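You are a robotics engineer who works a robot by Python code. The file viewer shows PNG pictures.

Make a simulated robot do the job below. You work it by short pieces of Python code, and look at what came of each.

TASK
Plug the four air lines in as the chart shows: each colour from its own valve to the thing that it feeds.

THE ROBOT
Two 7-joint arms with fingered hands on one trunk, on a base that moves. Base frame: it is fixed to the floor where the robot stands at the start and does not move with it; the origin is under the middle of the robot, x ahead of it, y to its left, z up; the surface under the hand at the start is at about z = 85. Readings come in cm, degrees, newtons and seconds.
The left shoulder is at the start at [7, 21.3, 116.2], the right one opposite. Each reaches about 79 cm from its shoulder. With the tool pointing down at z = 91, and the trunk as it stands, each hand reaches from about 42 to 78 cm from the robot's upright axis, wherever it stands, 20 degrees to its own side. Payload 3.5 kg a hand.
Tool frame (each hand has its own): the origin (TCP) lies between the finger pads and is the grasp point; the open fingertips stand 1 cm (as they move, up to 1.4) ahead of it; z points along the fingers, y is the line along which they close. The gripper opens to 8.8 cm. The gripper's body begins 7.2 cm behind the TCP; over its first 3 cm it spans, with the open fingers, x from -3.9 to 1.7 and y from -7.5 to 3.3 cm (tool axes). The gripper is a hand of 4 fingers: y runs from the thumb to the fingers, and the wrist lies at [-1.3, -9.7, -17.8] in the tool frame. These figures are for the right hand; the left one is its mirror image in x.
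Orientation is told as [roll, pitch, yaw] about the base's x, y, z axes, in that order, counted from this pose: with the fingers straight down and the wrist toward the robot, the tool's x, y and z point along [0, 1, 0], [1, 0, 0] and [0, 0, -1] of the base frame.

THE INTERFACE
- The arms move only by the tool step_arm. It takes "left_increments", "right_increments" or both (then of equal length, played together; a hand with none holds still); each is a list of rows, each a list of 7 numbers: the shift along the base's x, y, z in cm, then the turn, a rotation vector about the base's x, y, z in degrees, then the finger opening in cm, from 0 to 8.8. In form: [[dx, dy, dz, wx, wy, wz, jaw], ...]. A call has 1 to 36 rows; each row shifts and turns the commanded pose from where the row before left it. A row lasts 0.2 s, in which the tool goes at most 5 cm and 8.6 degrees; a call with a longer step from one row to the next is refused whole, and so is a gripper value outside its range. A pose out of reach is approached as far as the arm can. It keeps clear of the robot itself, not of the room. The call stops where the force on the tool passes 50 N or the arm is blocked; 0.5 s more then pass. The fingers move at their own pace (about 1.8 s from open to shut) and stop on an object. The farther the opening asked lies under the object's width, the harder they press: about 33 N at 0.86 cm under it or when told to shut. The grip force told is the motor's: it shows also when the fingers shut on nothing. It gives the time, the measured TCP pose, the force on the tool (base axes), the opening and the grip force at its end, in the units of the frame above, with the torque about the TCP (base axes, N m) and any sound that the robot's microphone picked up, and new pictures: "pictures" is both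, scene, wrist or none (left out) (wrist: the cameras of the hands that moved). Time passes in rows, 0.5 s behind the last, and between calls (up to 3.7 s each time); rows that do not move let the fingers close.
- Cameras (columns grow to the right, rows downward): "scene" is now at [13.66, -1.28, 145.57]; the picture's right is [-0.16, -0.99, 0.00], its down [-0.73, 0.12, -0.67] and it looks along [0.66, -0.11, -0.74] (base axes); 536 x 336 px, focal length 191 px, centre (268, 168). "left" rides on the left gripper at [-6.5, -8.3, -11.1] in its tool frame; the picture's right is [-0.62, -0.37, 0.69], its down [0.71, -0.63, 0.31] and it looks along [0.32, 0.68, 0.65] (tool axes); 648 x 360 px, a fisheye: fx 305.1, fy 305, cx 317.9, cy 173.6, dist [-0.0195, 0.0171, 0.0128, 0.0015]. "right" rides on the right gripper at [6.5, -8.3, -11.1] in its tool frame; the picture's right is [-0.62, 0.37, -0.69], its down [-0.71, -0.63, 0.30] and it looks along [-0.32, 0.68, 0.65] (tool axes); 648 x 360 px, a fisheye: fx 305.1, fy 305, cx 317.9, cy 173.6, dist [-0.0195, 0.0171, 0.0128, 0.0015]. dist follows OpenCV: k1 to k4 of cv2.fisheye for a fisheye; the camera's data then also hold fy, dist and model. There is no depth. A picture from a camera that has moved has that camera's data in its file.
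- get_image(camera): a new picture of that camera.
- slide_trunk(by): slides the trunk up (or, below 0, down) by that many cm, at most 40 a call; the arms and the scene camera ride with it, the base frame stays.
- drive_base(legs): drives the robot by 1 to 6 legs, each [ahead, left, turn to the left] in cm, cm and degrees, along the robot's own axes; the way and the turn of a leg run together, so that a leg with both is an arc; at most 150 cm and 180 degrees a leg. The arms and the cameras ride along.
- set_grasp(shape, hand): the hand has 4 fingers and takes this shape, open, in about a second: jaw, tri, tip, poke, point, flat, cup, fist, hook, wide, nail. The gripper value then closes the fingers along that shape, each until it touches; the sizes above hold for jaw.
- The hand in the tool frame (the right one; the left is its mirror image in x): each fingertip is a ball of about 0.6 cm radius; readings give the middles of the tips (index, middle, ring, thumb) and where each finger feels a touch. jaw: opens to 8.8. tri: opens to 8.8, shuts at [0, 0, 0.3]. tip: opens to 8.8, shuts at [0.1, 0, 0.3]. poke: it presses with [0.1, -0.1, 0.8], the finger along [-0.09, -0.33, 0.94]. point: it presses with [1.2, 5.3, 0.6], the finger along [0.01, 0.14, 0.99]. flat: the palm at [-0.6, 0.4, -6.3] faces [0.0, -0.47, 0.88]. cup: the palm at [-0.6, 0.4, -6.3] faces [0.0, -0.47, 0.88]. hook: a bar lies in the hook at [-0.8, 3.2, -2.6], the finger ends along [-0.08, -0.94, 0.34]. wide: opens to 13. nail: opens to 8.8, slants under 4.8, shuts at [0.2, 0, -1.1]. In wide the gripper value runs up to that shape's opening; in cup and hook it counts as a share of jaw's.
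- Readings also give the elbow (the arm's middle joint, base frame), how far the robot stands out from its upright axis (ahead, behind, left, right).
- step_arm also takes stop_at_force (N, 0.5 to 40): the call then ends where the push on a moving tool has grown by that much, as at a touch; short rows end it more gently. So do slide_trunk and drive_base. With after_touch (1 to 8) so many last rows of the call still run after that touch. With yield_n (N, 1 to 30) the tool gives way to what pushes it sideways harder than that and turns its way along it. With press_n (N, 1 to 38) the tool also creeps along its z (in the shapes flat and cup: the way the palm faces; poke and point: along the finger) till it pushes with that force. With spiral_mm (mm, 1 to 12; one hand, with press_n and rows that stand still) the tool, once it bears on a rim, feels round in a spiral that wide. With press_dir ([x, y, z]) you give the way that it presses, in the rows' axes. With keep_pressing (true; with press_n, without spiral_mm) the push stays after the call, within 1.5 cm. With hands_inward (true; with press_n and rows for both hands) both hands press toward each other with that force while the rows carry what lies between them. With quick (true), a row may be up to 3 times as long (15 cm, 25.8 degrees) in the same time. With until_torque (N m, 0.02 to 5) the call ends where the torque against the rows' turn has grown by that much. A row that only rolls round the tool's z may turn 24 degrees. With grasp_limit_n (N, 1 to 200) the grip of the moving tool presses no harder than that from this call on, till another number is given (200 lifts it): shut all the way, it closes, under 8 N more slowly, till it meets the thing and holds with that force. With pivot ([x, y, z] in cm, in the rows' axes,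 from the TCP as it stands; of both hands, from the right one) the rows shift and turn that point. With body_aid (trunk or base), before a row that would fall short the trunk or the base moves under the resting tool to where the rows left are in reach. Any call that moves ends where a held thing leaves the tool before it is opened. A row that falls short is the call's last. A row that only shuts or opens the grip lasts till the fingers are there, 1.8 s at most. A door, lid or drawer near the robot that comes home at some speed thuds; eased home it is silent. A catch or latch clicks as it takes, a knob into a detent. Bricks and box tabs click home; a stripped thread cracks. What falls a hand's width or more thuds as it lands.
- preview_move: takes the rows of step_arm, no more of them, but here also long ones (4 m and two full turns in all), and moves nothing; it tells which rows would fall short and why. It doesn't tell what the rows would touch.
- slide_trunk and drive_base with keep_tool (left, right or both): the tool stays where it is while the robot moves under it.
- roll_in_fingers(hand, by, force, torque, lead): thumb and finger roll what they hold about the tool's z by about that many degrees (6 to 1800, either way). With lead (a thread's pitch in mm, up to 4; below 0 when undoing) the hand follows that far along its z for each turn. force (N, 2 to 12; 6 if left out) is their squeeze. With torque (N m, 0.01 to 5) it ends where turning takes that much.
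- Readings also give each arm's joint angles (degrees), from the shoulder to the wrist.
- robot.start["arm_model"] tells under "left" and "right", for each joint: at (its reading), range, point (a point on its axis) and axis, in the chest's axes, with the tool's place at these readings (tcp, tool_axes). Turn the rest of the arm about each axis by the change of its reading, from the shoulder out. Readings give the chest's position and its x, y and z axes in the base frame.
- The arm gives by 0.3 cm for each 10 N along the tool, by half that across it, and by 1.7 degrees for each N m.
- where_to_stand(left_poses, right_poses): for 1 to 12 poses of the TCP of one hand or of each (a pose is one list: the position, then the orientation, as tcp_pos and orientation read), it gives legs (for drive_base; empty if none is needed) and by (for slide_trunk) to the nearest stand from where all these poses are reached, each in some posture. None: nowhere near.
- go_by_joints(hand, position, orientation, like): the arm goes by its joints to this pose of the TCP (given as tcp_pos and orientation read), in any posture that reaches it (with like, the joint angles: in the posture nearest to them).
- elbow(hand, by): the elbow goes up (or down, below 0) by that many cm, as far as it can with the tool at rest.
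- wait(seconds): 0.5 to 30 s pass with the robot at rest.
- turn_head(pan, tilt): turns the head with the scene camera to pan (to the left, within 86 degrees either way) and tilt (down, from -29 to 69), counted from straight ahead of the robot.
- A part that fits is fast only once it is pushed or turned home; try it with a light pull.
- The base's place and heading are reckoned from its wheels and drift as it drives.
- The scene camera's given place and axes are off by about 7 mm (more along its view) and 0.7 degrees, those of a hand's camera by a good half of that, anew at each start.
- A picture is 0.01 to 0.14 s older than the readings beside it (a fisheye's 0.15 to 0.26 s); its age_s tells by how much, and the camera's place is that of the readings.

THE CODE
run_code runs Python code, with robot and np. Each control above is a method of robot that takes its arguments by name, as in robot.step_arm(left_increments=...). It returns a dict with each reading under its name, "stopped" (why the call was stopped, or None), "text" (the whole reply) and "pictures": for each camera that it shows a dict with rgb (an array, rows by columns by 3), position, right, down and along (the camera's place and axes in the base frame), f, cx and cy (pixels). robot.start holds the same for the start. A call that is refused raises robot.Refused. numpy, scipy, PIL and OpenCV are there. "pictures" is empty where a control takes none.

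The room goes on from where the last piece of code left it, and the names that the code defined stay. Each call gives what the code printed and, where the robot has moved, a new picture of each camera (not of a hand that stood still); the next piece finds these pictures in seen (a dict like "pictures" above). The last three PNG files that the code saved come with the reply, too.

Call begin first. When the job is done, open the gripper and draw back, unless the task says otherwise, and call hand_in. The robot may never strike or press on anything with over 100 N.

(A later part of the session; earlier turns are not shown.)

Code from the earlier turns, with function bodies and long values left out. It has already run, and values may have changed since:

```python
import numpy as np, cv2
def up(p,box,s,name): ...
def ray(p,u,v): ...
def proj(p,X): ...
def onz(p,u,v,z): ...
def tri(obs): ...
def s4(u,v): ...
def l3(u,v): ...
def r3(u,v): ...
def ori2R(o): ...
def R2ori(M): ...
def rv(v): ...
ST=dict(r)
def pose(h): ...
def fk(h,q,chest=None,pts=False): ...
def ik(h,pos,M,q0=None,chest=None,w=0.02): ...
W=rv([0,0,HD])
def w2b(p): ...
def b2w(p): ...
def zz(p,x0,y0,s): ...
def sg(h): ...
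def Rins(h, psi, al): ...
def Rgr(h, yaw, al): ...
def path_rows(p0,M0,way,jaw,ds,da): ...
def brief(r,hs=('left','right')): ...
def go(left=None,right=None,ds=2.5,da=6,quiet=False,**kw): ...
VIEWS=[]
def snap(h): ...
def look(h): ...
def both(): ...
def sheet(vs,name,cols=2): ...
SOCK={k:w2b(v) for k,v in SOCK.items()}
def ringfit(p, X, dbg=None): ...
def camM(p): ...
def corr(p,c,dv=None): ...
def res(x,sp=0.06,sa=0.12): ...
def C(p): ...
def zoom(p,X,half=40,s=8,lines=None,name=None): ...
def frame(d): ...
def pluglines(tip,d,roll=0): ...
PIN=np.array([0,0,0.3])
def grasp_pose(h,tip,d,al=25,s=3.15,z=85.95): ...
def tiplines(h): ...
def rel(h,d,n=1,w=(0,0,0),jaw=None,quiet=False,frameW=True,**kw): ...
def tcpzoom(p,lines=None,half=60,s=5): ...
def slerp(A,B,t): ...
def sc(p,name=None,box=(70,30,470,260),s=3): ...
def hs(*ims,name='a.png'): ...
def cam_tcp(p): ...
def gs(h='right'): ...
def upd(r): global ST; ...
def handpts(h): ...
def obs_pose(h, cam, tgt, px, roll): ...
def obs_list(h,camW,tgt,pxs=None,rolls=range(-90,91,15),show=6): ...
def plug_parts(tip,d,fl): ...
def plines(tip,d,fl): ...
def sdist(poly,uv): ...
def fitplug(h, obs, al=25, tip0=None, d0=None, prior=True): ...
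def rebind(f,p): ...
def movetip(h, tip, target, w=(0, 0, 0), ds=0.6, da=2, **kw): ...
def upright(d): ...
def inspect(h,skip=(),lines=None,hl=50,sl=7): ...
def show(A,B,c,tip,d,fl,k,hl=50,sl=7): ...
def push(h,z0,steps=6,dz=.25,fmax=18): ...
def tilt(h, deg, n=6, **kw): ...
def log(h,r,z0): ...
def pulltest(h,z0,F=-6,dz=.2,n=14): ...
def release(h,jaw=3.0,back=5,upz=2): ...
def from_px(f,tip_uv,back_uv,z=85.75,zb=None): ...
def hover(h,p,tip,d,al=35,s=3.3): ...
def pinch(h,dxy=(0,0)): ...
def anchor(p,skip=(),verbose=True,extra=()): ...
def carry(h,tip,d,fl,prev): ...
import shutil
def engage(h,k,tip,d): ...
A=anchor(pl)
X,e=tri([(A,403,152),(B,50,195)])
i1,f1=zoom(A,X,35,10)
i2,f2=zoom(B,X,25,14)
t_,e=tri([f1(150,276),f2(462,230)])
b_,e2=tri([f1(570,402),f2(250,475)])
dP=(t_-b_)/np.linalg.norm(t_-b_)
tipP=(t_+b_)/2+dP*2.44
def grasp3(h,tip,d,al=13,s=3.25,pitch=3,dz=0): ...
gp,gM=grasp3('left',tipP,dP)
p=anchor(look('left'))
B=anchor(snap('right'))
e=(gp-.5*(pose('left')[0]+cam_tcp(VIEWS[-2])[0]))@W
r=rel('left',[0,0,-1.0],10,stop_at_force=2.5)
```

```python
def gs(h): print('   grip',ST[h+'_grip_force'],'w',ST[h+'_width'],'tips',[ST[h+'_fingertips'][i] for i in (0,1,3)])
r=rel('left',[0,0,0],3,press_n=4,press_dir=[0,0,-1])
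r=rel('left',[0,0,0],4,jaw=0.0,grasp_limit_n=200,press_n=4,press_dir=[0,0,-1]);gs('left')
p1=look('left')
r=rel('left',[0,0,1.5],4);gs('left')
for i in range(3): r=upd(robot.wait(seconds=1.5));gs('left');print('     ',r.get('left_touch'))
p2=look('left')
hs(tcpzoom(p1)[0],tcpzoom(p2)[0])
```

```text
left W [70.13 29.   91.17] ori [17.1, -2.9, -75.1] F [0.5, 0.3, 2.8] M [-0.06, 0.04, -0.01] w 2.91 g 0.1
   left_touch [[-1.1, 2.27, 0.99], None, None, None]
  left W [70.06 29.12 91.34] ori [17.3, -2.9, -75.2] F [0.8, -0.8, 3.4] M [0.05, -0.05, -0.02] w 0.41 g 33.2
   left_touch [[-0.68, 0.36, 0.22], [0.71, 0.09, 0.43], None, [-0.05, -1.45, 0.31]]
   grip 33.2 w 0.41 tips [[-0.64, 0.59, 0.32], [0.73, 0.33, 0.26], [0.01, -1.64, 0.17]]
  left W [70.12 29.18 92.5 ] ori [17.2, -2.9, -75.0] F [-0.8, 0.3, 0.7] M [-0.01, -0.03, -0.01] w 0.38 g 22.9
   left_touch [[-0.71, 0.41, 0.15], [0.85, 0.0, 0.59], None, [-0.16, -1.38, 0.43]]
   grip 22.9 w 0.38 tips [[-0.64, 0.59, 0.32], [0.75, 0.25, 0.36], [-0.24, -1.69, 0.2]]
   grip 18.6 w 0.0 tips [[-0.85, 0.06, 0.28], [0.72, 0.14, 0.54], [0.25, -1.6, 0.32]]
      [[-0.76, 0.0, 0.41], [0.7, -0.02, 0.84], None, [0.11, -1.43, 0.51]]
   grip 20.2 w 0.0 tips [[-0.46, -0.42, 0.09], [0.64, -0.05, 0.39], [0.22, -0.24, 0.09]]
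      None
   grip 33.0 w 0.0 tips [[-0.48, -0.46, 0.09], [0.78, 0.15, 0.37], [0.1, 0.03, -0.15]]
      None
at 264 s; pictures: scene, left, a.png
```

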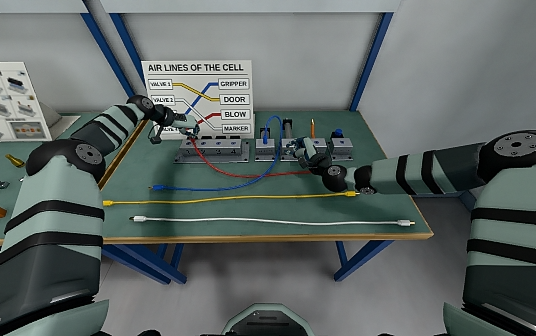

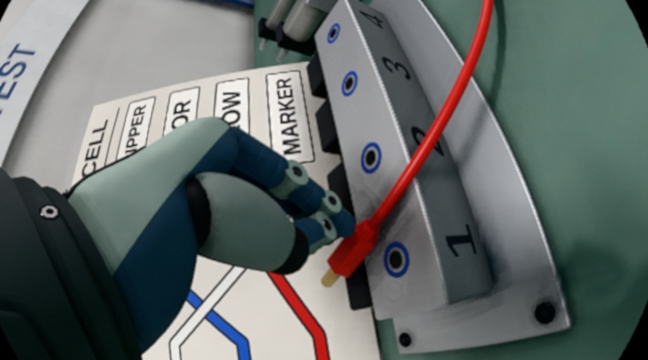

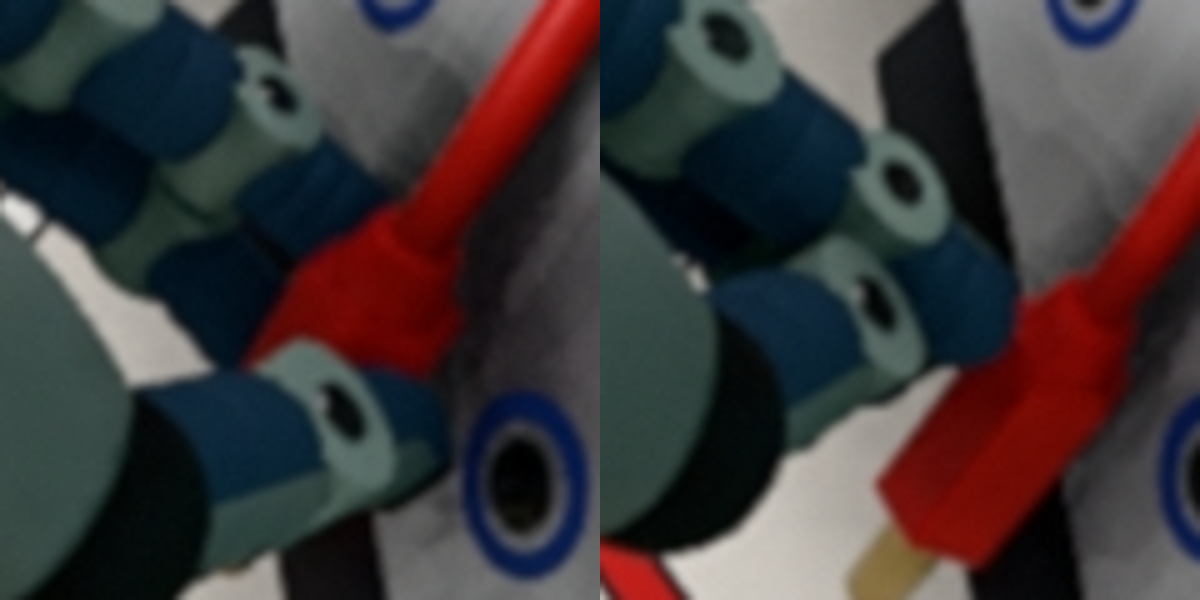

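```python
r=rel('left',[0,0,3],3)
upd(robot.set_grasp(shape='tip',hand='left'))
r=rel('left',[0,0,0],2,jaw=3.0)
A=anchor(look('left'));B=anchor(snap('right'))
X=tipP-dP*2.5
i1,f1=zoom(A,X,50,7);i2,f2=zoom(B,X,25,14);hs(i1,i2)
```

```text
left W [70.21 29.17 92.37] ori [16.9, -2.9, -75.1] F [-0.1, -0.1, -0.1] M [0.01, 0.03, 0.02] w 0.0 g 33.1
  STOPPED stopped in row 2 (left hand): the held thing left the tool; the commanded pose is now the measured one
  left W [70.18 29.15 92.42] ori [16.9, -2.9, -75.1] F [-0.1, -0.8, 0.6] M [0.03, -0.01, 0.03] w 3.04 g 0.0
anchor left [('v2', [2.6, 1.2], 0.53), ('v3', [2.2, 0.5], 0.63), ('v4', [1.5, -0.0], 0.58)] corr [ 0.09 -0.14  0.07  0.04 -0.01  0.04]
anchor right [('v3', [0.4, -0.5], 0.35), ('v4', [0.3, -0.5], 0.43)] corr [-0.03  0.02 -0.02 -0.01  0.02  0.05]
at 268 s; pictures: scene, left, a.png
```

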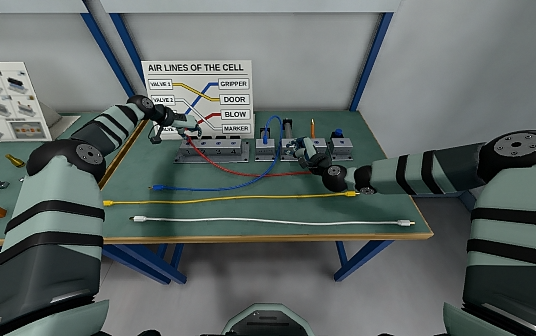

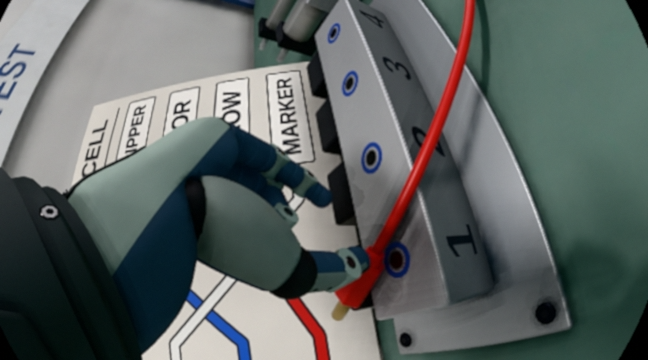

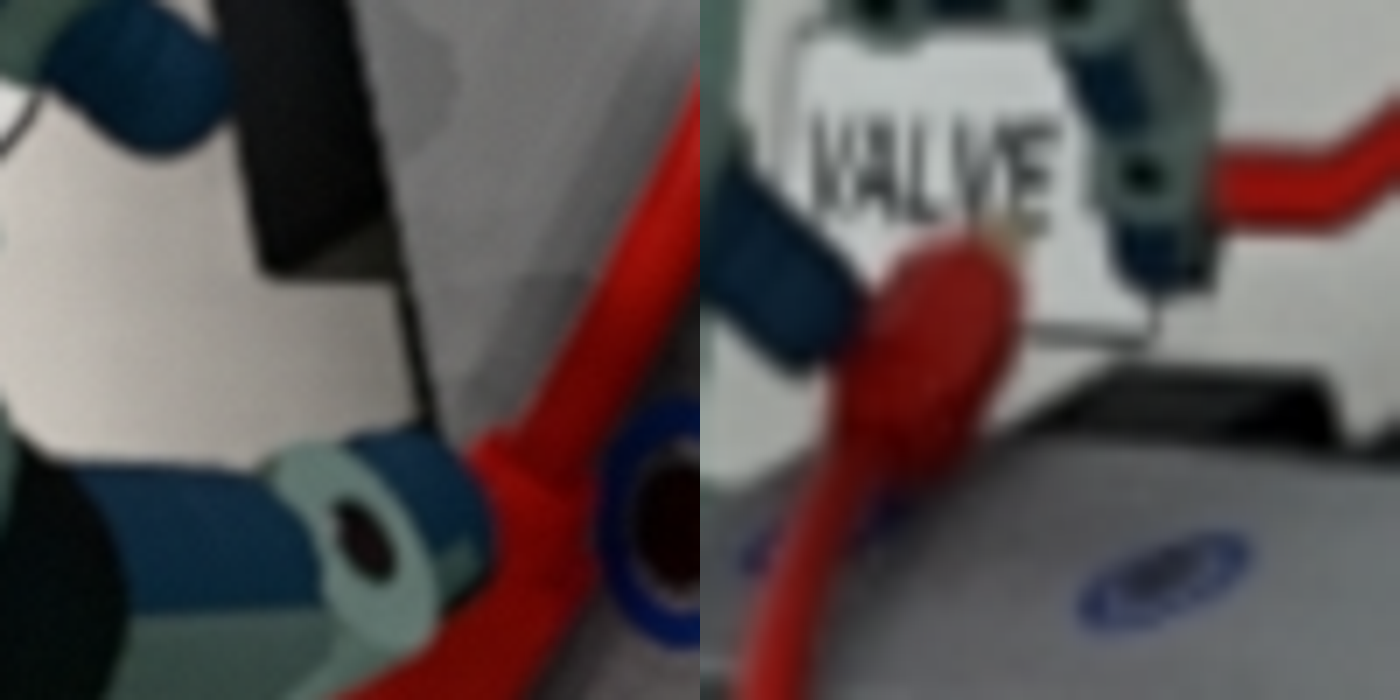

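```python
r=rel('left',[0,1,5],5)
A=anchor(look('left'));B=anchor(snap('right'))
X=w2b([71,32,90.8])
i1,f1=zoom(A,X,44,8);i2,f2=zoom(B,X,25,14);hs(i1,i2)
```

```text
left W [69.98 30.3  97.47] ori [16.9, -2.9, -75.1] F [-0.5, -0.4, 0.6] M [0.04, 0.02, 0.02] w 3.06 g 0.1
anchor left [('v2', [0.0, 0.3], 0.56), ('v3', [0.1, 0.2], 0.61), ('v4', [-0.2, 0.1], 0.58)] corr [-0.   -0.03 -0.01  0.03 -0.   -0.02]
anchor right [('v2', [0.2, -0.3], 0.31), ('v3', [0.3, -0.5], 0.35), ('v4', [0.2, -0.5], 0.41)] corr [-0.03  0.01 -0.02 -0.    0.02  0.03]
at 270 s; pictures: scene, left, a.png
```

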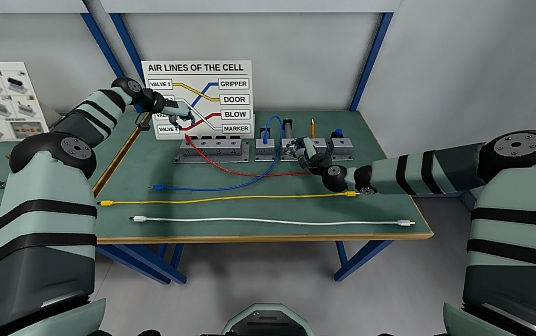

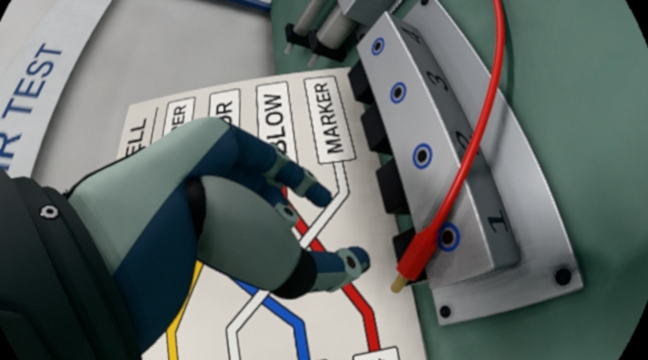

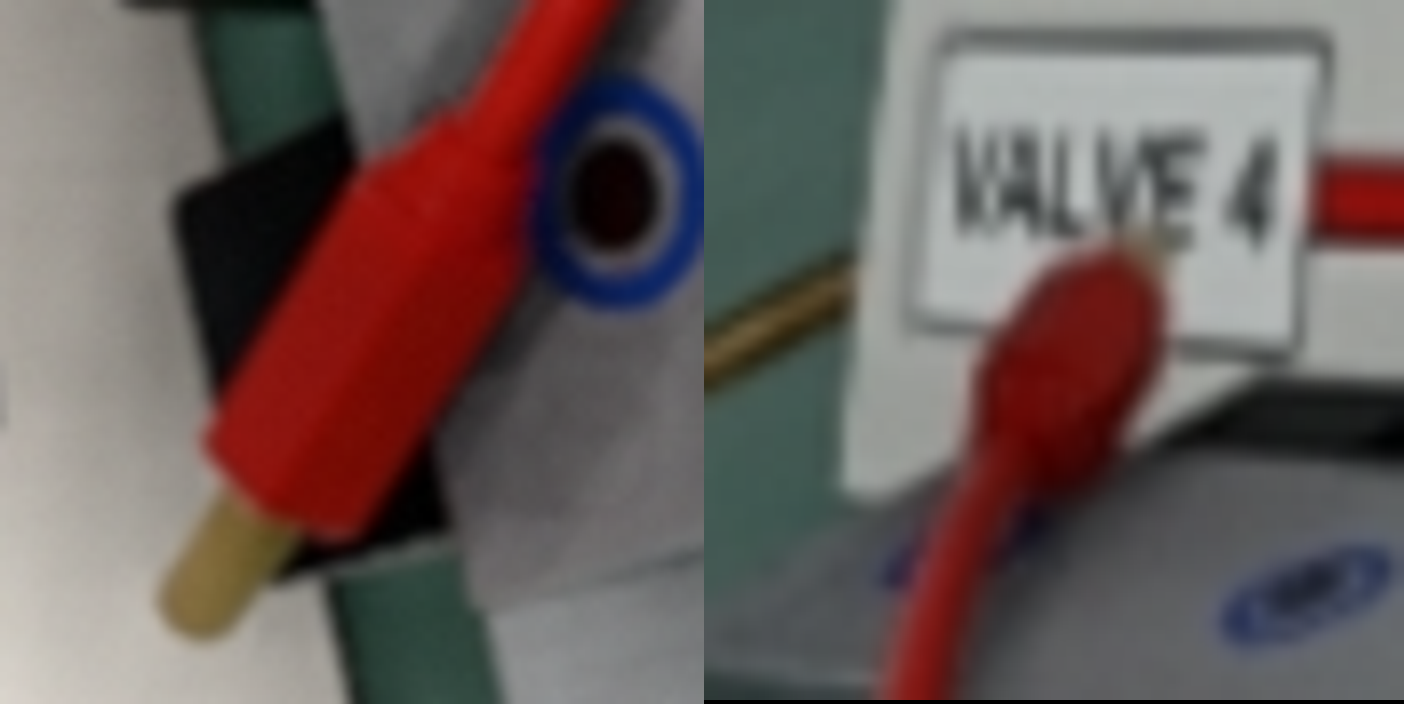

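```python
t_,e=tri([f1(203,598),f2(436,262)]);b_,e2=tri([f1(492,142),f2(308,440)]);print(b2w(t_),e,b2w(b_),e2,np.linalg.norm(t_-b_))
dP=(t_-b_)/np.linalg.norm(t_-b_);tipP=(t_+b_)/2+dP*2.44;print(dP@W)
hs(zoom(A,X,44,8,pluglines(tipP,dP))[0],zoom(B,X,25,14,pluglines(tipP,dP))[0],name='b.png')
gp,gM=grasp3('left',tipP,dP,al=30,s=3.15,pitch=1);print(b2w(gp),(gM.T@W).round(2),ik('left',gp,gM))
print(b2w(gp+handpts('left')@gM.T).round(1)[:,2])
r=go(left=[(gp+[0,0,6],gM),(gp+[0,0,2.2],gM)],ds=1.5,da=5,stop_at_force=5)
p=anchor(look('left'));B=anchor(snap('right'))
hs(zoom(p,tipP-dP*2.5,53,6,pluglines(tipP,dP))[0],zoom(B,tipP-dP*2.5+[0,0,1],32,10,pluglines(tipP,dP))[0]);print(ST['left_fingertips'],ST['left_joint angles'])
```

```text
[73.23 33.55 90.88] [0.02, 0.02] [69.36 30.73 90.76] [0.08, 0.08] 4.7906858974087685
[0.81 0.59 0.03]
[70.59 31.63 91.06] [[ 0.68  0.51  0.52]
 [ 0.59 -0.81  0.02]
 [ 0.43  0.3  -0.85]] (array([118.46,  24.25,   7.75,  63.37, -13.37, -16.34, -80.49]), np.float64(0.00017391804981790678))
[ 90.3  91.1  91.   93.5  96.6  97.7 100.8  97.7 100.6  95.2  96.2  97.7  96.1  99.5 108.9 104.5 106.  108.7]
  left W [70.66 31.46 93.06] ori [31.6, -1.1, -63.3] F [0.5, 0.2, -0.3] M [0.0, -0.01, -0.03] w 3.06 g 0.0
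anchor left [('v2', [0.3, -0.4], 0.56), ('v3', [0.1, -0.6], 0.6)] corr [ 0.04  0.   -0.01  0.01 -0.01  0.03]
anchor right [('v2', [0.3, -0.3], 0.3), ('v3', [0.5, -0.5], 0.35), ('v4', [0.3, -0.4], 0.41)] corr [-0.03  0.02 -0.02 -0.    0.02  0.04]
[[0.05, 2.12, 0.33], [0.75, -0.29, -3.99], [2.05, -0.62, -4.63], [0.01, -2.28, 0.2]] [122.1, 20.6, -0.3, 64.7, -19.5, -15.8, -73.7]
at 274 s; pictures: scene, left, b.png, a.png
```

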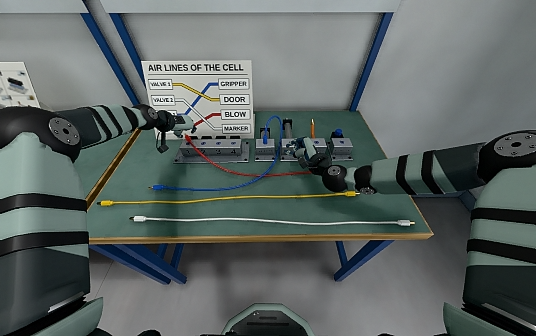

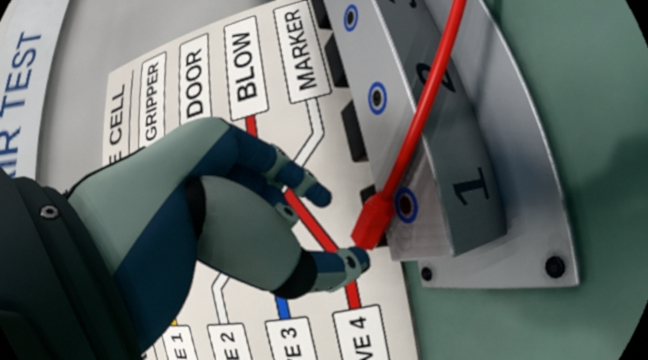

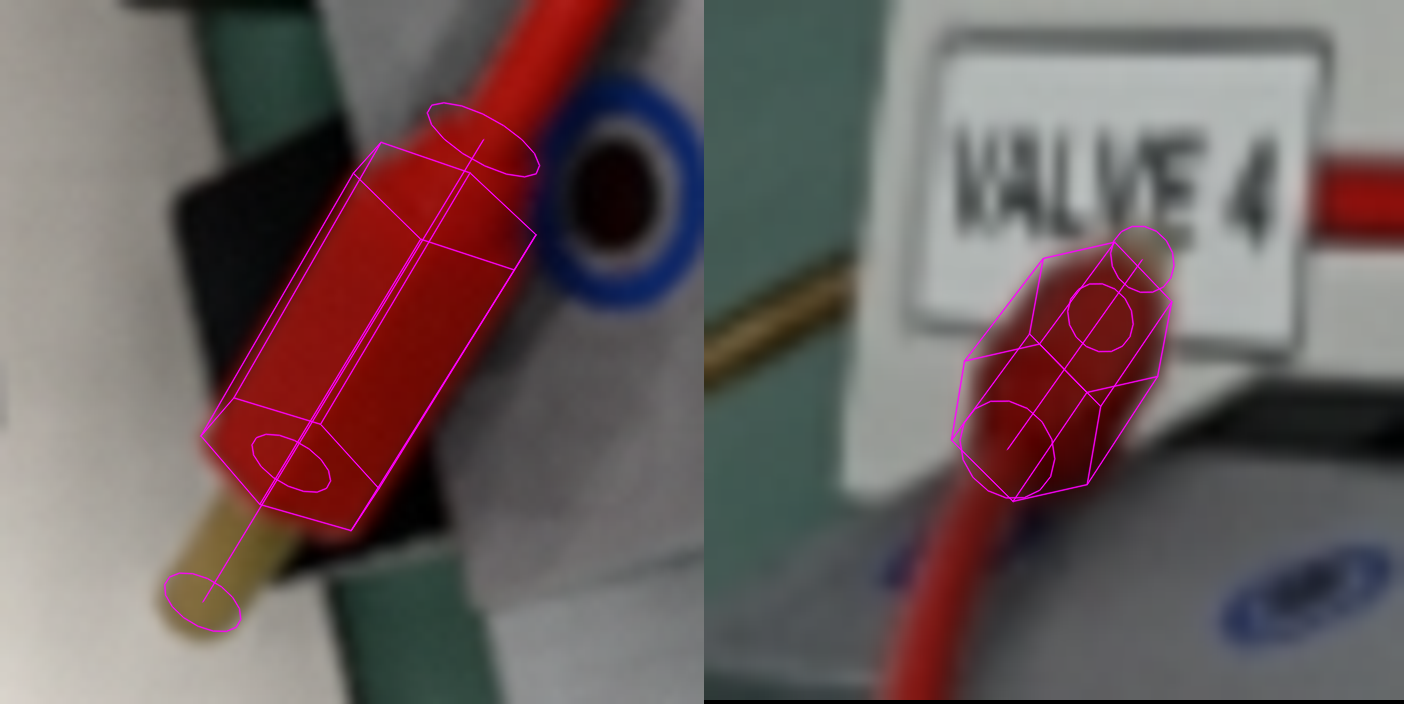

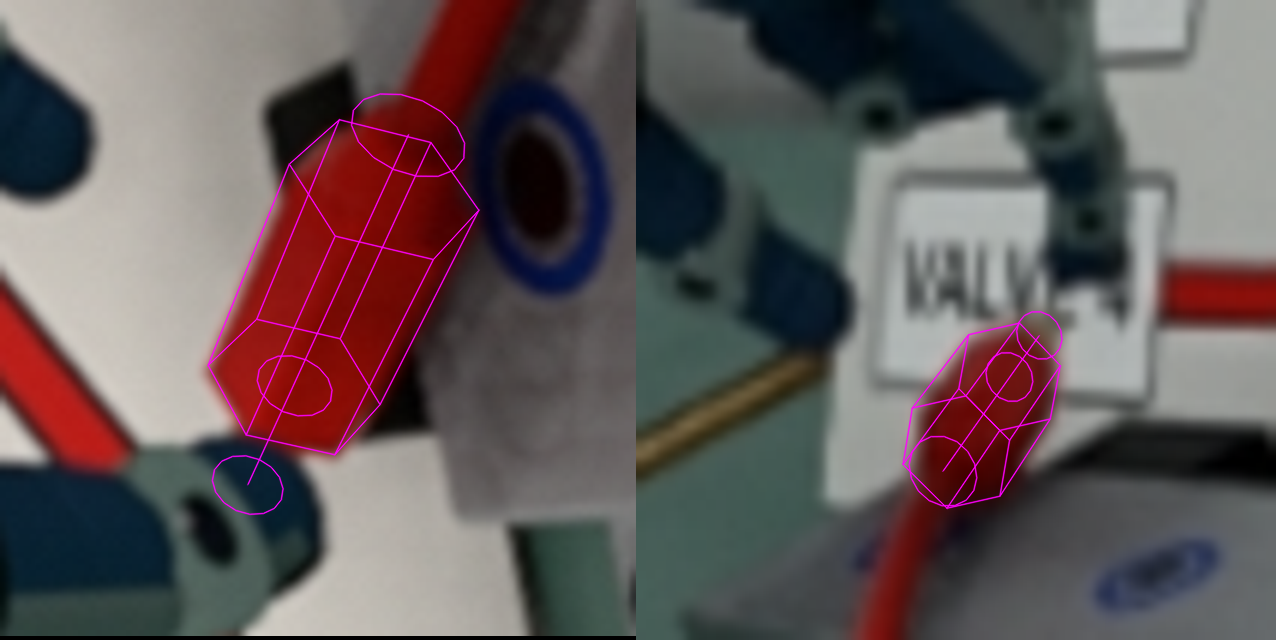

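```python
e=(gp-.5*(pose('left')[0]+cam_tcp(VIEWS[-2])[0]))@W
r=rel('left',[e[0]+.05,e[1]-.05,-1.4],4,stop_at_force=3)
r=rel('left',[0,0,-1.0],10,stop_at_force=2.5)
r=rel('left',[0,0,0],3,press_n=3,press_dir=[0,0,-1])
def gs(h): print('   grip',ST[h+'_grip_force'],'w',ST[h+'_width'],'tips',[ST[h+'_fingertips'][i] for i in (0,3)],'touch',[t for t in ST.get(h+'_touch',[]) if t])
if r['left_tcp_pos'][2]<91.25:
    r=rel('left',[0,0,0],6,jaw=0.0,grasp_limit_n=8,press_n=3,press_dir=[0,0,-1]);gs('left')
    p1=look('left');gs('left')
    r=rel('left',[0,0,1.0],4);gs('left')
    for i in range(5): r=upd(robot.wait(seconds=1.5));gs('left')
    p2=look('left')
    hs(tcpzoom(p1)[0],tcpzoom(p2)[0])
```

```text
left W [70.68 31.71 91.94] ori [31.7, -1.1, -63.3] F [0.2, 1.0, 0.6] M [-0.03, -0.03, -0.01] w 3.06 g 0.0
  left W [70.77 31.54 91.1 ] ori [31.8, -1.0, -63.3] F [0.0, 0.3, 2.3] M [0.06, 0.03, -0.02] w 2.82 g 0.0
  STOPPED stopped in row 10 (left hand): the force on the tool changed by as much as was asked; the commanded pose now lies on the row's line, as far along as the tool got
   left_touch [None, None, None, [-0.27, -2.52, 1.0]]
  left W [70.68 31.53 91.06] ori [31.8, -1.1, -63.3] F [1.0, 0.6, 2.8] M [0.05, 0.04, 0.01] w 3.12 g 0.1
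   left_touch [None, None, None, [-0.28, -2.42, 1.02]]
  left W [70.63 31.5  91.02] ori [31.7, -0.9, -63.3] F [-0.6, -0.3, 2.6] M [0.06, 0.02, 0.03] w 0.99 g 7.9
   left_touch [[-0.11, 0.4, 0.13], None, None, [0.15, -1.12, 0.46]]
   grip 7.9 w 0.99 tips [[-0.1, 0.81, 0.32], [0.19, -1.53, 0.17]] touch [[-0.11, 0.4, 0.13], [0.15, -1.12, 0.46]]
   grip 8.0 w 1.02 tips [[-0.05, 0.9, 0.29], [0.2, -1.5, 0.22]] touch [[-0.02, 0.42, 0.19], [0.02, -1.18, 0.47]]
  left W [70.85 31.66 91.69] ori [31.8, -1.1, -63.4] F [0.2, -0.1, -0.2] M [-0.02, 0.02, 0.01] w 0.8 g 2.9
   left_touch [[0.04, 0.62, 0.32], None, None, [-0.05, -1.01, 0.4]]
   grip 2.9 w 0.8 tips [[-0.11, 0.99, 0.39], [-0.11, -1.51, 0.34]] touch [[0.04, 0.62, 0.32], [-0.05, -1.01, 0.4]]
   grip 3.9 w 0.9 tips [[-0.11, 0.99, 0.39], [0.13, -1.49, 0.28]] touch [[0.04, 0.56, 0.33], [0.09, -0.99, 0.41]]
   grip 3.3 w 0.9 tips [[-0.11, 0.99, 0.39], [0.13, -1.49, 0.28]] touch [[-0.04, 0.56, 0.26], [0.08, -0.97, 0.41]]
   grip 3.4 w 0.74 tips [[-0.11, 0.99, 0.39], [0.24, -1.51, 0.3]] touch [[-0.05, 0.49, 0.29], [0.09, -1.13, 0.36]]
   grip 3.8 w 1.0 tips [[-0.09, 0.9, 0.31], [0.24, -1.51, 0.3]] touch [[0.01, 0.53, 0.2], [0.19, -1.0, 0.39]]
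   grip 4.1 w 1.07 tips [[-0.09, 0.9, 0.31], [0.2, -1.55, 0.22]] touch [[0.0, 0.58, 0.32], [0.03, -0.93, 0.31]]
at 291 s; pictures: scene, left, a.png
```

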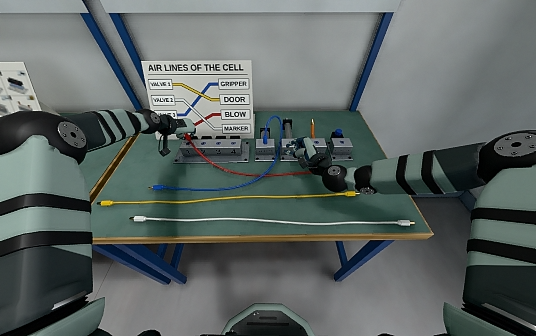

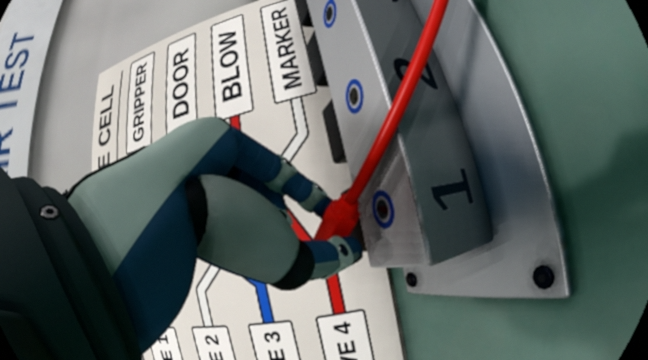

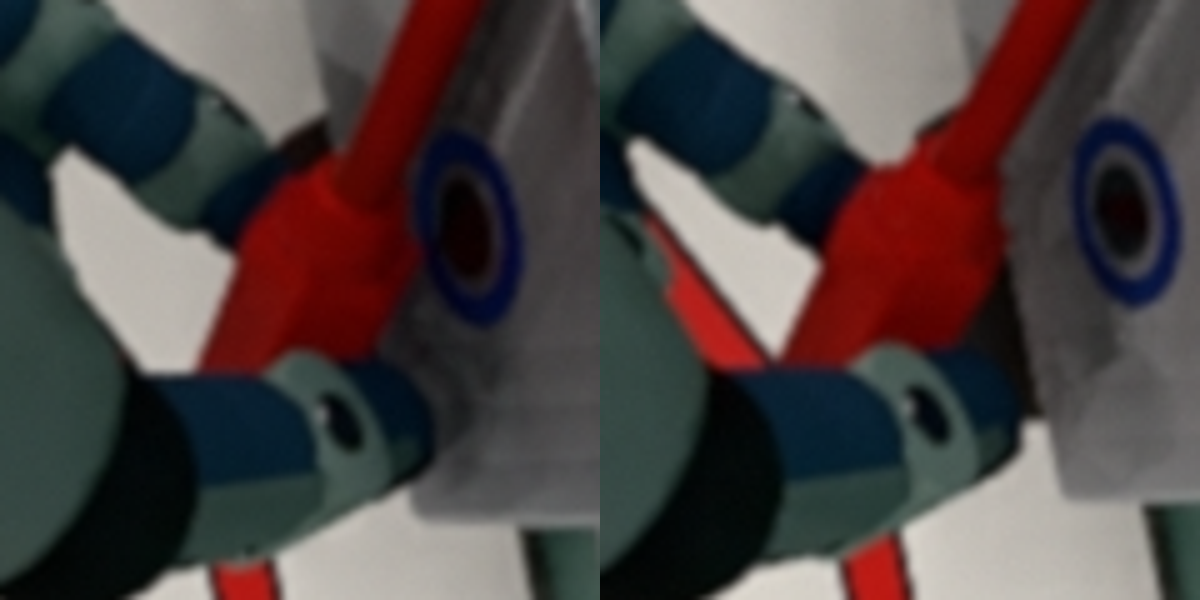

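```python
r=rel('left',[0,0,0],3,grasp_limit_n=16,quiet=True);gs('left')
for i in range(6): r=upd(robot.wait(seconds=1.5));gs('left')
p2=look('left')
hs(tcpzoom(p1)[0],tcpzoom(p2)[0])
```

```text
grip 7.4 w 1.01 tips [[-0.16, 0.83, 0.32], [0.11, -1.48, 0.25]] touch [[-0.09, 0.49, 0.31], [0.0, -0.97, 0.28]]
   grip 7.0 w 0.97 tips [[-0.16, 0.83, 0.32], [0.11, -1.48, 0.25]] touch [[-0.08, 0.5, 0.27], [-0.02, -0.98, 0.33]]
   grip 7.8 w 0.97 tips [[-0.16, 0.83, 0.32], [0.11, -1.48, 0.25]] touch [[-0.16, 0.52, 0.31], [0.0, -1.03, 0.26]]
   grip 7.9 w 0.79 tips [[-0.11, 0.85, 0.39], [0.02, -1.42, 0.27]] touch [[-0.12, 0.64, 0.28], [0.03, -1.0, 0.36]]
   grip 7.7 w 0.79 tips [[-0.11, 0.85, 0.39], [0.02, -1.42, 0.27]] touch [[-0.11, 0.58, 0.27], [0.04, -1.06, 0.42]]
   grip 7.3 w 0.79 tips [[-0.11, 0.85, 0.39], [0.02, -1.42, 0.27]] touch [[-0.09, 0.59, 0.29], [-0.02, -0.92, 0.41]]
   grip 7.0 w 0.79 tips [[-0.11, 0.85, 0.39], [0.02, -1.42, 0.27]] touch [[-0.16, 0.55, 0.26], [-0.08, -1.05, 0.37]]
at 302 s; pictures: scene, left, a.png
```

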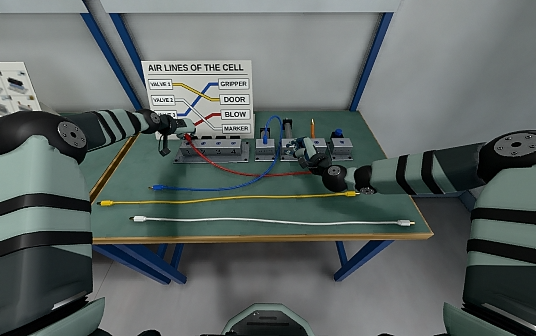

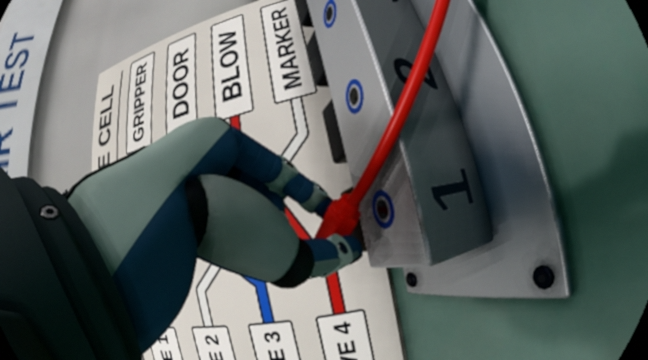

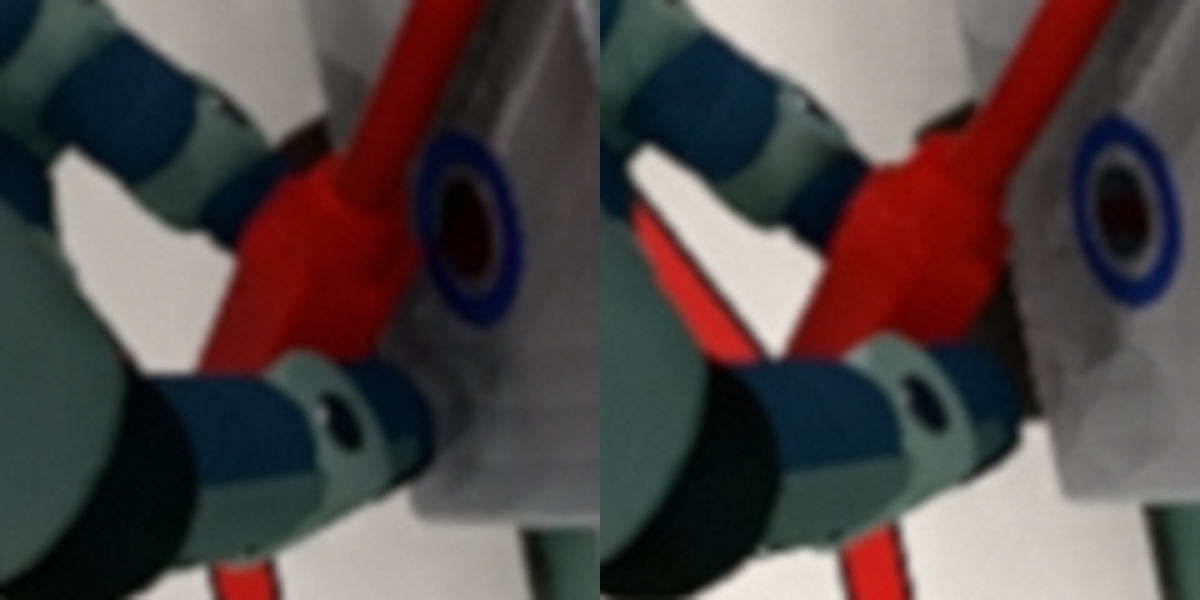

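```python
ims=[]
Ms=Rgr('left',0,30); MiL=Rins('left',70,30)
for pp,M_ in [([66,33,94],slerp(gM,Ms,.4)),([59,34,92],slerp(Ms,MiL,.2)),([58,30,92.5],slerp(Ms,MiL,.6)),([58,24,95],MiL)]:
    r=go(left=(w2b(pp),M_),ds=1.2,da=4,stop_at_force=6,quiet=True);gs('left')
    ims.append(tcpzoom(look('left'),half=55,s=3)[0])
    if r['stopped']: print(r['stopped']);break
hs(*ims)
s1=snap('scene');sc(s1,'b.png')
```

```text
grip 7.1 w 0.75 tips [[-0.1, 0.85, 0.38], [0.02, -1.32, 0.3]] touch [[-0.11, 0.45, 0.38], [-0.01, -1.02, 0.38]]
   grip 7.7 w 0.75 tips [[-0.1, 0.85, 0.38], [-0.04, -1.48, 0.25]] touch [[-0.08, 0.49, 0.27], [0.02, -0.97, 0.32]]
   grip 7.5 w 0.75 tips [[-0.1, 0.85, 0.38], [0.09, -1.47, 0.27]] touch [[-0.17, 0.47, 0.39], [0.02, -1.03, 0.33]]
   grip 7.3 w 0.75 tips [[-0.1, 0.85, 0.38], [0.09, -1.47, 0.27]] touch [[-0.15, 0.51, 0.4], [-0.01, -0.96, 0.3]]
at 316 s; pictures: scene, left, a.png, b.png
```

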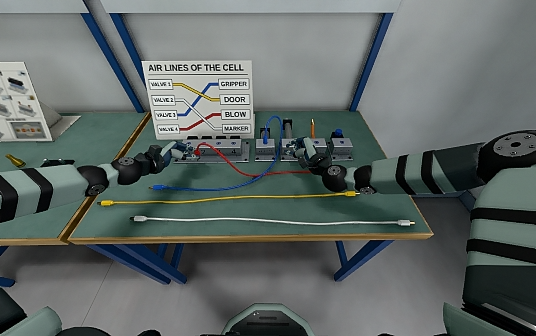

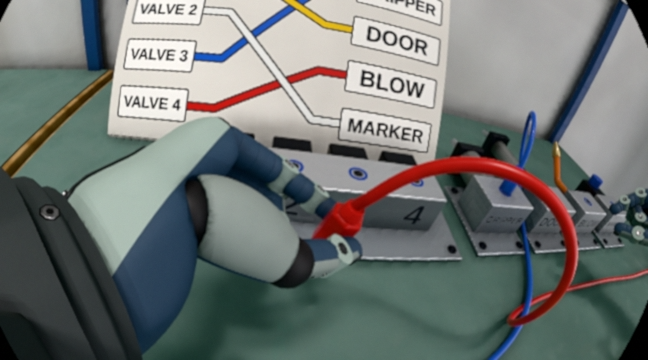

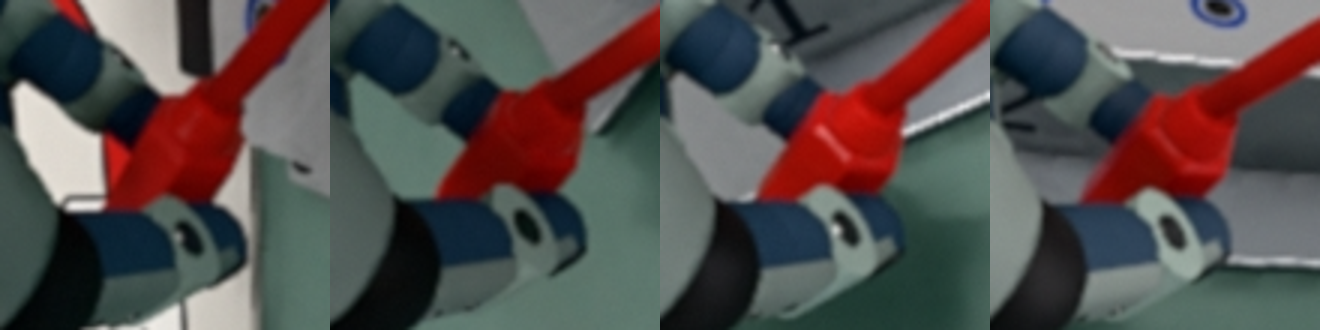

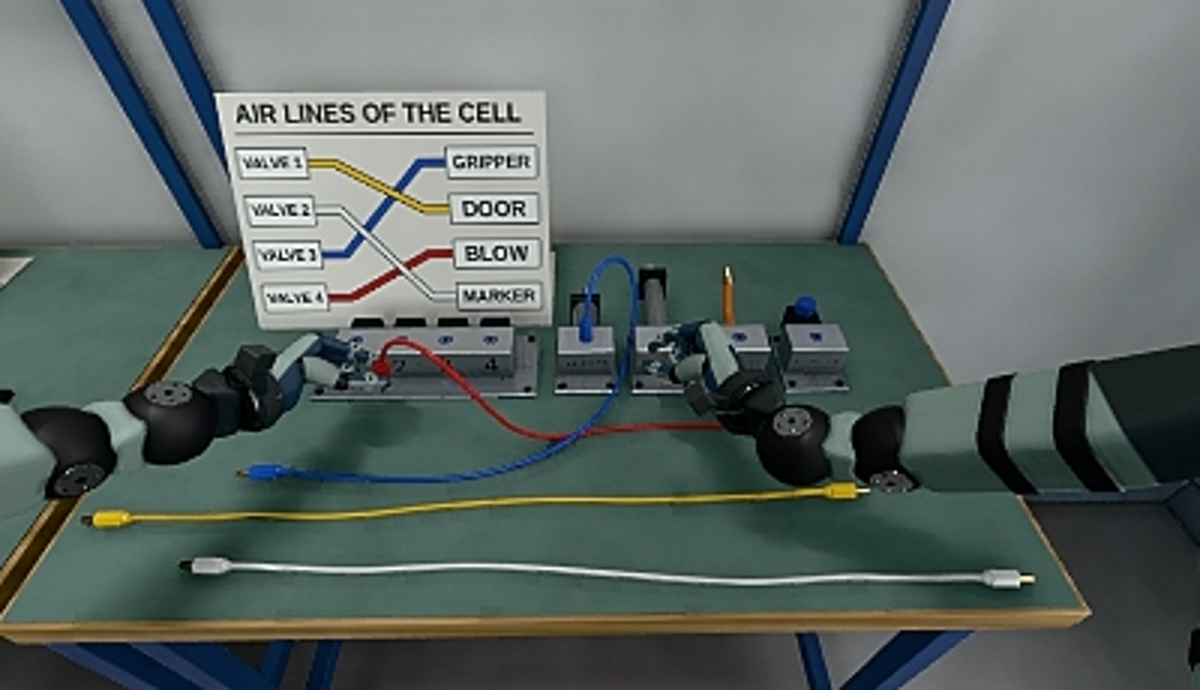

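```python
r=go(left=[(w2b([63,19,96]),MiL),(SOCK['v4']+[0,0,5.2]-MiL@PIN,MiL)],ds=1,stop_at_force=6,quiet=True);gs('left')
A,B,f1,f2,c=inspect('left',hl=35,sl=10)
sheet([A,B],'b.png')
```

```text
grip 7.5 w 0.75 tips [[-0.1, 0.85, 0.38], [0.05, -1.39, 0.27]] touch [[-0.07, 0.48, 0.47], [0.0, -1.02, 0.32]]
anchor right [('v2', [0.7, -0.2], 0.32), ('v4', [0.8, -0.5], 0.36)] corr [-0.05  0.05 -0.02  0.03  0.02  0.05]
anchor left [('d2', [0.1, 0.6], 0.56), ('d3', [-0.4, 0.6], 0.44), ('d4', [-0.5, 0.8], 0.34)] corr [ 0.03  0.03  0.01 -0.12  0.01  0.  ]
at 323 s; pictures: scene, left, a.png, b.png
```

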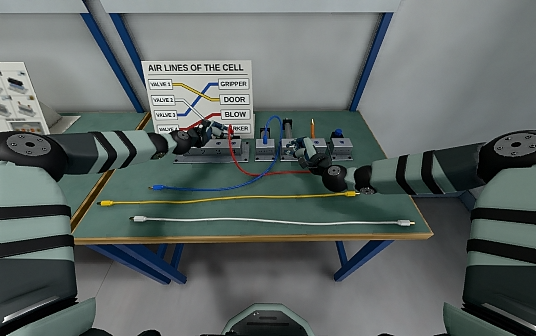

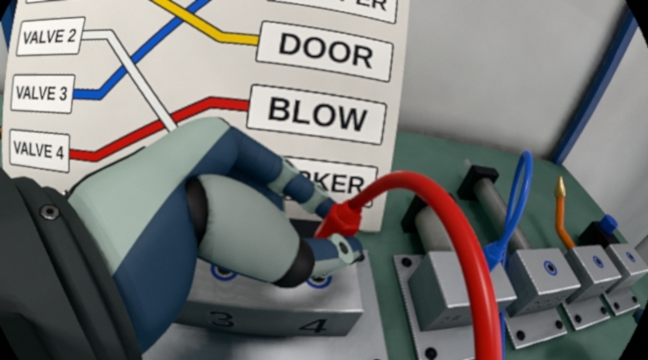

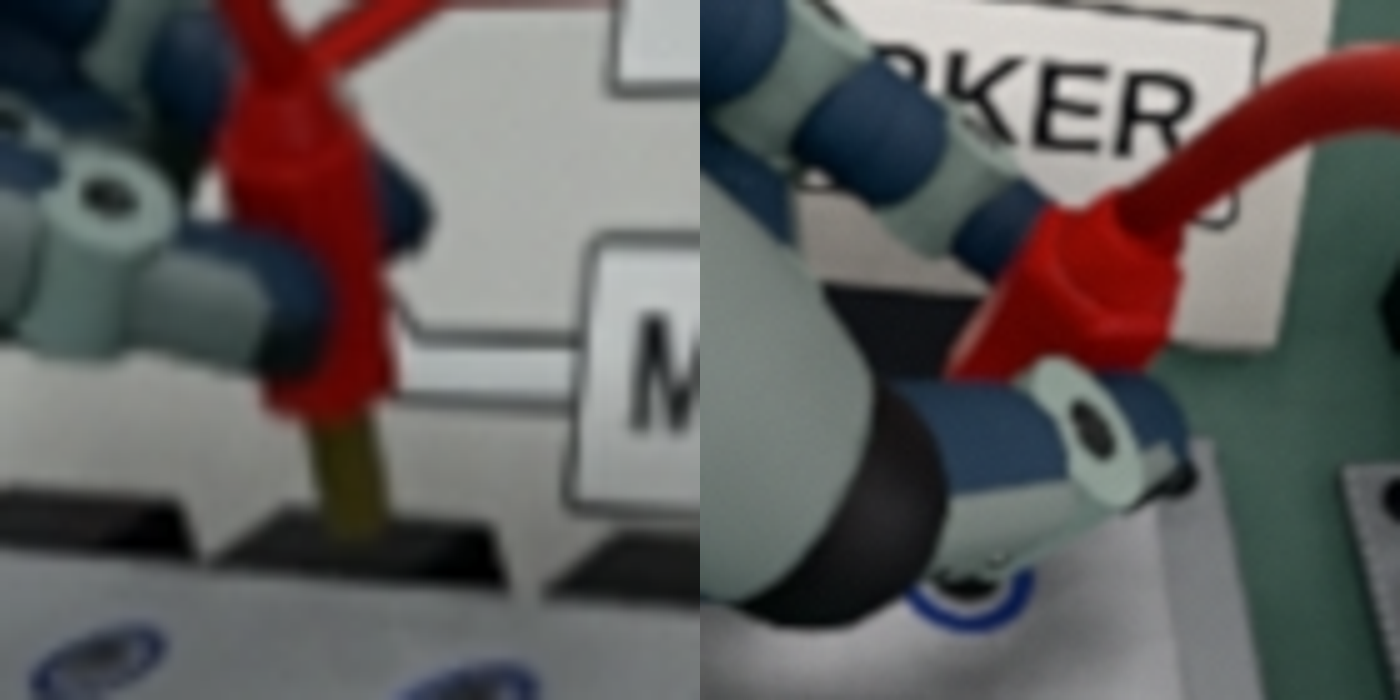

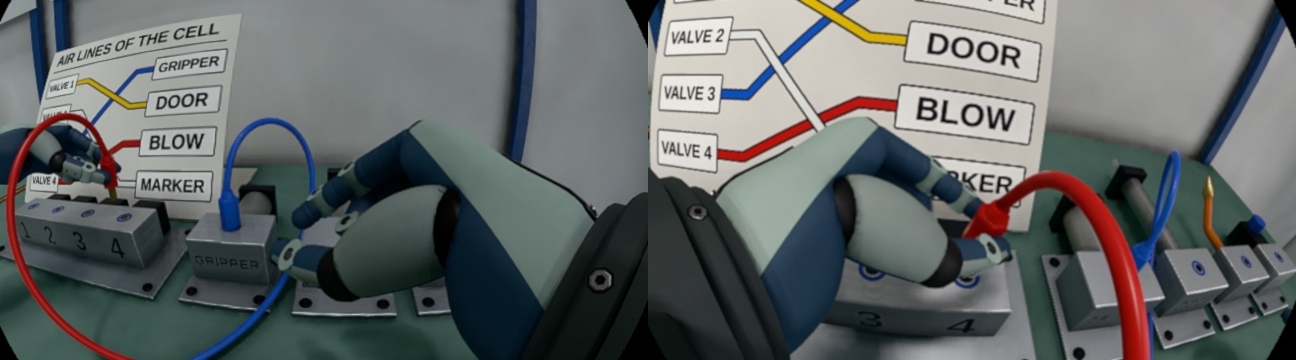

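```python
B=anchor(VIEWS[-1],extra=[('v4',f2(267,574))]);f2=rebind(f2,B)
tip,d,fl=fitplug('left',[(f1,'tip',356,530),(f1,'hex',265,400),(f1,'hex',397,385),(f1,'hex',385,280),(f1,'hex',222,165),(f1,'hex',231,215),(f1,'stem',314,480),(f1,'stem',383,470),(f1,'col',282,85),
   (f2,'col',443,228),(f2,'hex',476,330),(f2,'hex',450,368),(f2,'hex',250,360),(f2,'hex',295,280),(f2,'hex',342,208),(f2,'cone',484,262),(f2,'cone',405,197)],al=15)
show(A,B,c,tip,d,fl,'v4',35,10)
```

```text
anchor left [('d2', [0.1, 0.6], 0.56), ('d3', [-0.4, 0.6], 0.44), ('d4', [-0.5, 0.8], 0.34), ('v4', [0.8, 0.9], 1.0)] corr [ 0.04  0.06  0.04 -0.11  0.   -0.03]
tip W [69.04 14.55 92.07] dir W [ 0.08  0.19 -0.98] tilt 11.7 | tool tip [2.96 0.23 1.28] dir [0.92 0.14 0.37] sd [0.04 0.03 0.03 0.01 0.01]
  res [ 0.1 -0.2  0.8  1.7  0.8  0.2  0.4 -0.5 -1.3  0.2 -1.3  0.4 -0.2 -0.9 -0.9  0.3 -3.  -3.8 -0.1  0.3  0.8 -0.6 -0.   2.3]
tip-socket W [-0.22  0.63  2.08]
at 323 s; pictures: a.png
```

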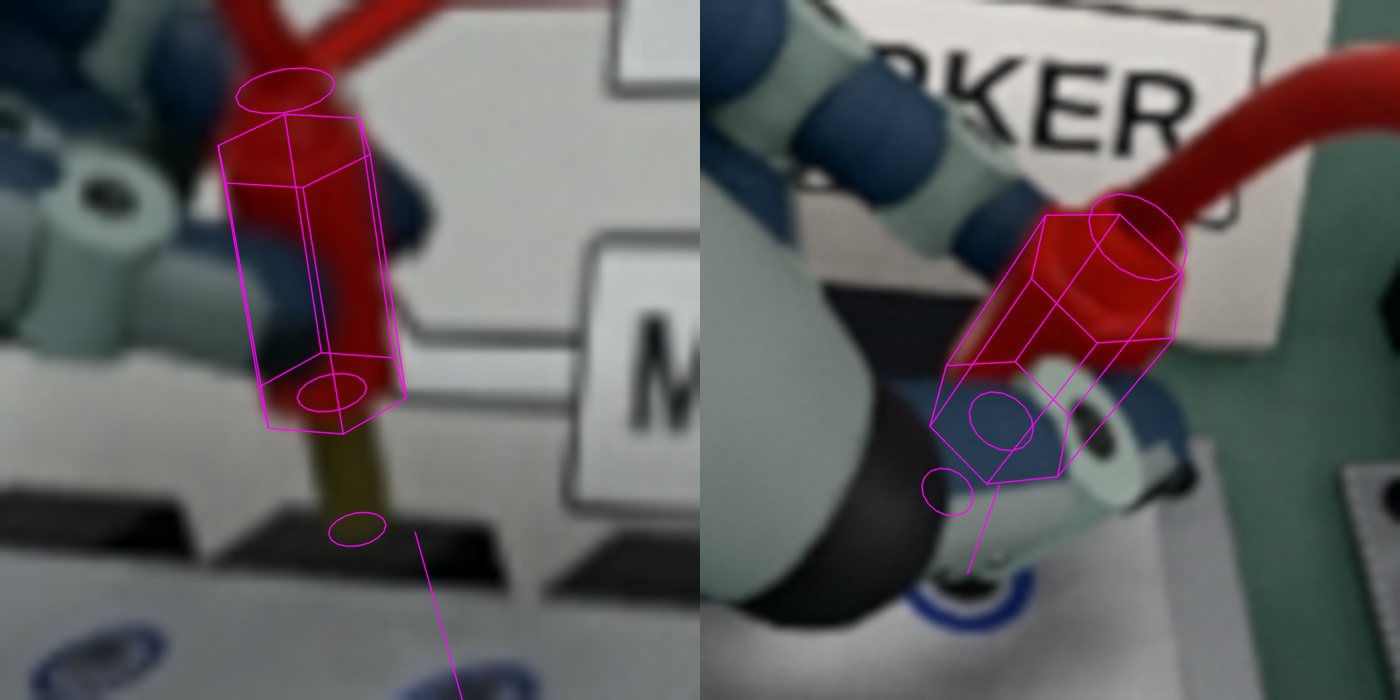

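```python
prev=pose('left')
r=movetip('left',tip,SOCK['v4']+[0,0,.6],upright(d)*.85,stop_at_force=4,quiet=True);gs('left')
A,B,f1,f2,c=inspect('left',hl=29,sl=12)
tip,d,fl=carry('left',tip,d,fl,prev)
shutil.copy('a.png','b.png')
show(A,B,c,tip,d,fl,'v4',29,12)
```

```text
grip 6.1 w 0.75 tips [[-0.1, 0.85, 0.38], [0.05, -1.39, 0.27]] touch [[-0.12, 0.49, 0.45], [0.04, -1.03, 0.42]]
anchor right [('v2', [0.7, -0.3], 0.31), ('v4', [0.7, -0.5], 0.38)] corr [-0.05  0.03 -0.02  0.03  0.02  0.07]
anchor left [('d2', [0.2, 0.4], 0.54), ('d3', [-0.1, 0.2], 0.39)] corr [ 0.03  0.02  0.01 -0.03 -0.   -0.01]
tip-socket W [0.09 0.29 0.64]
at 325 s; pictures: scene, left, b.png, a.png
```

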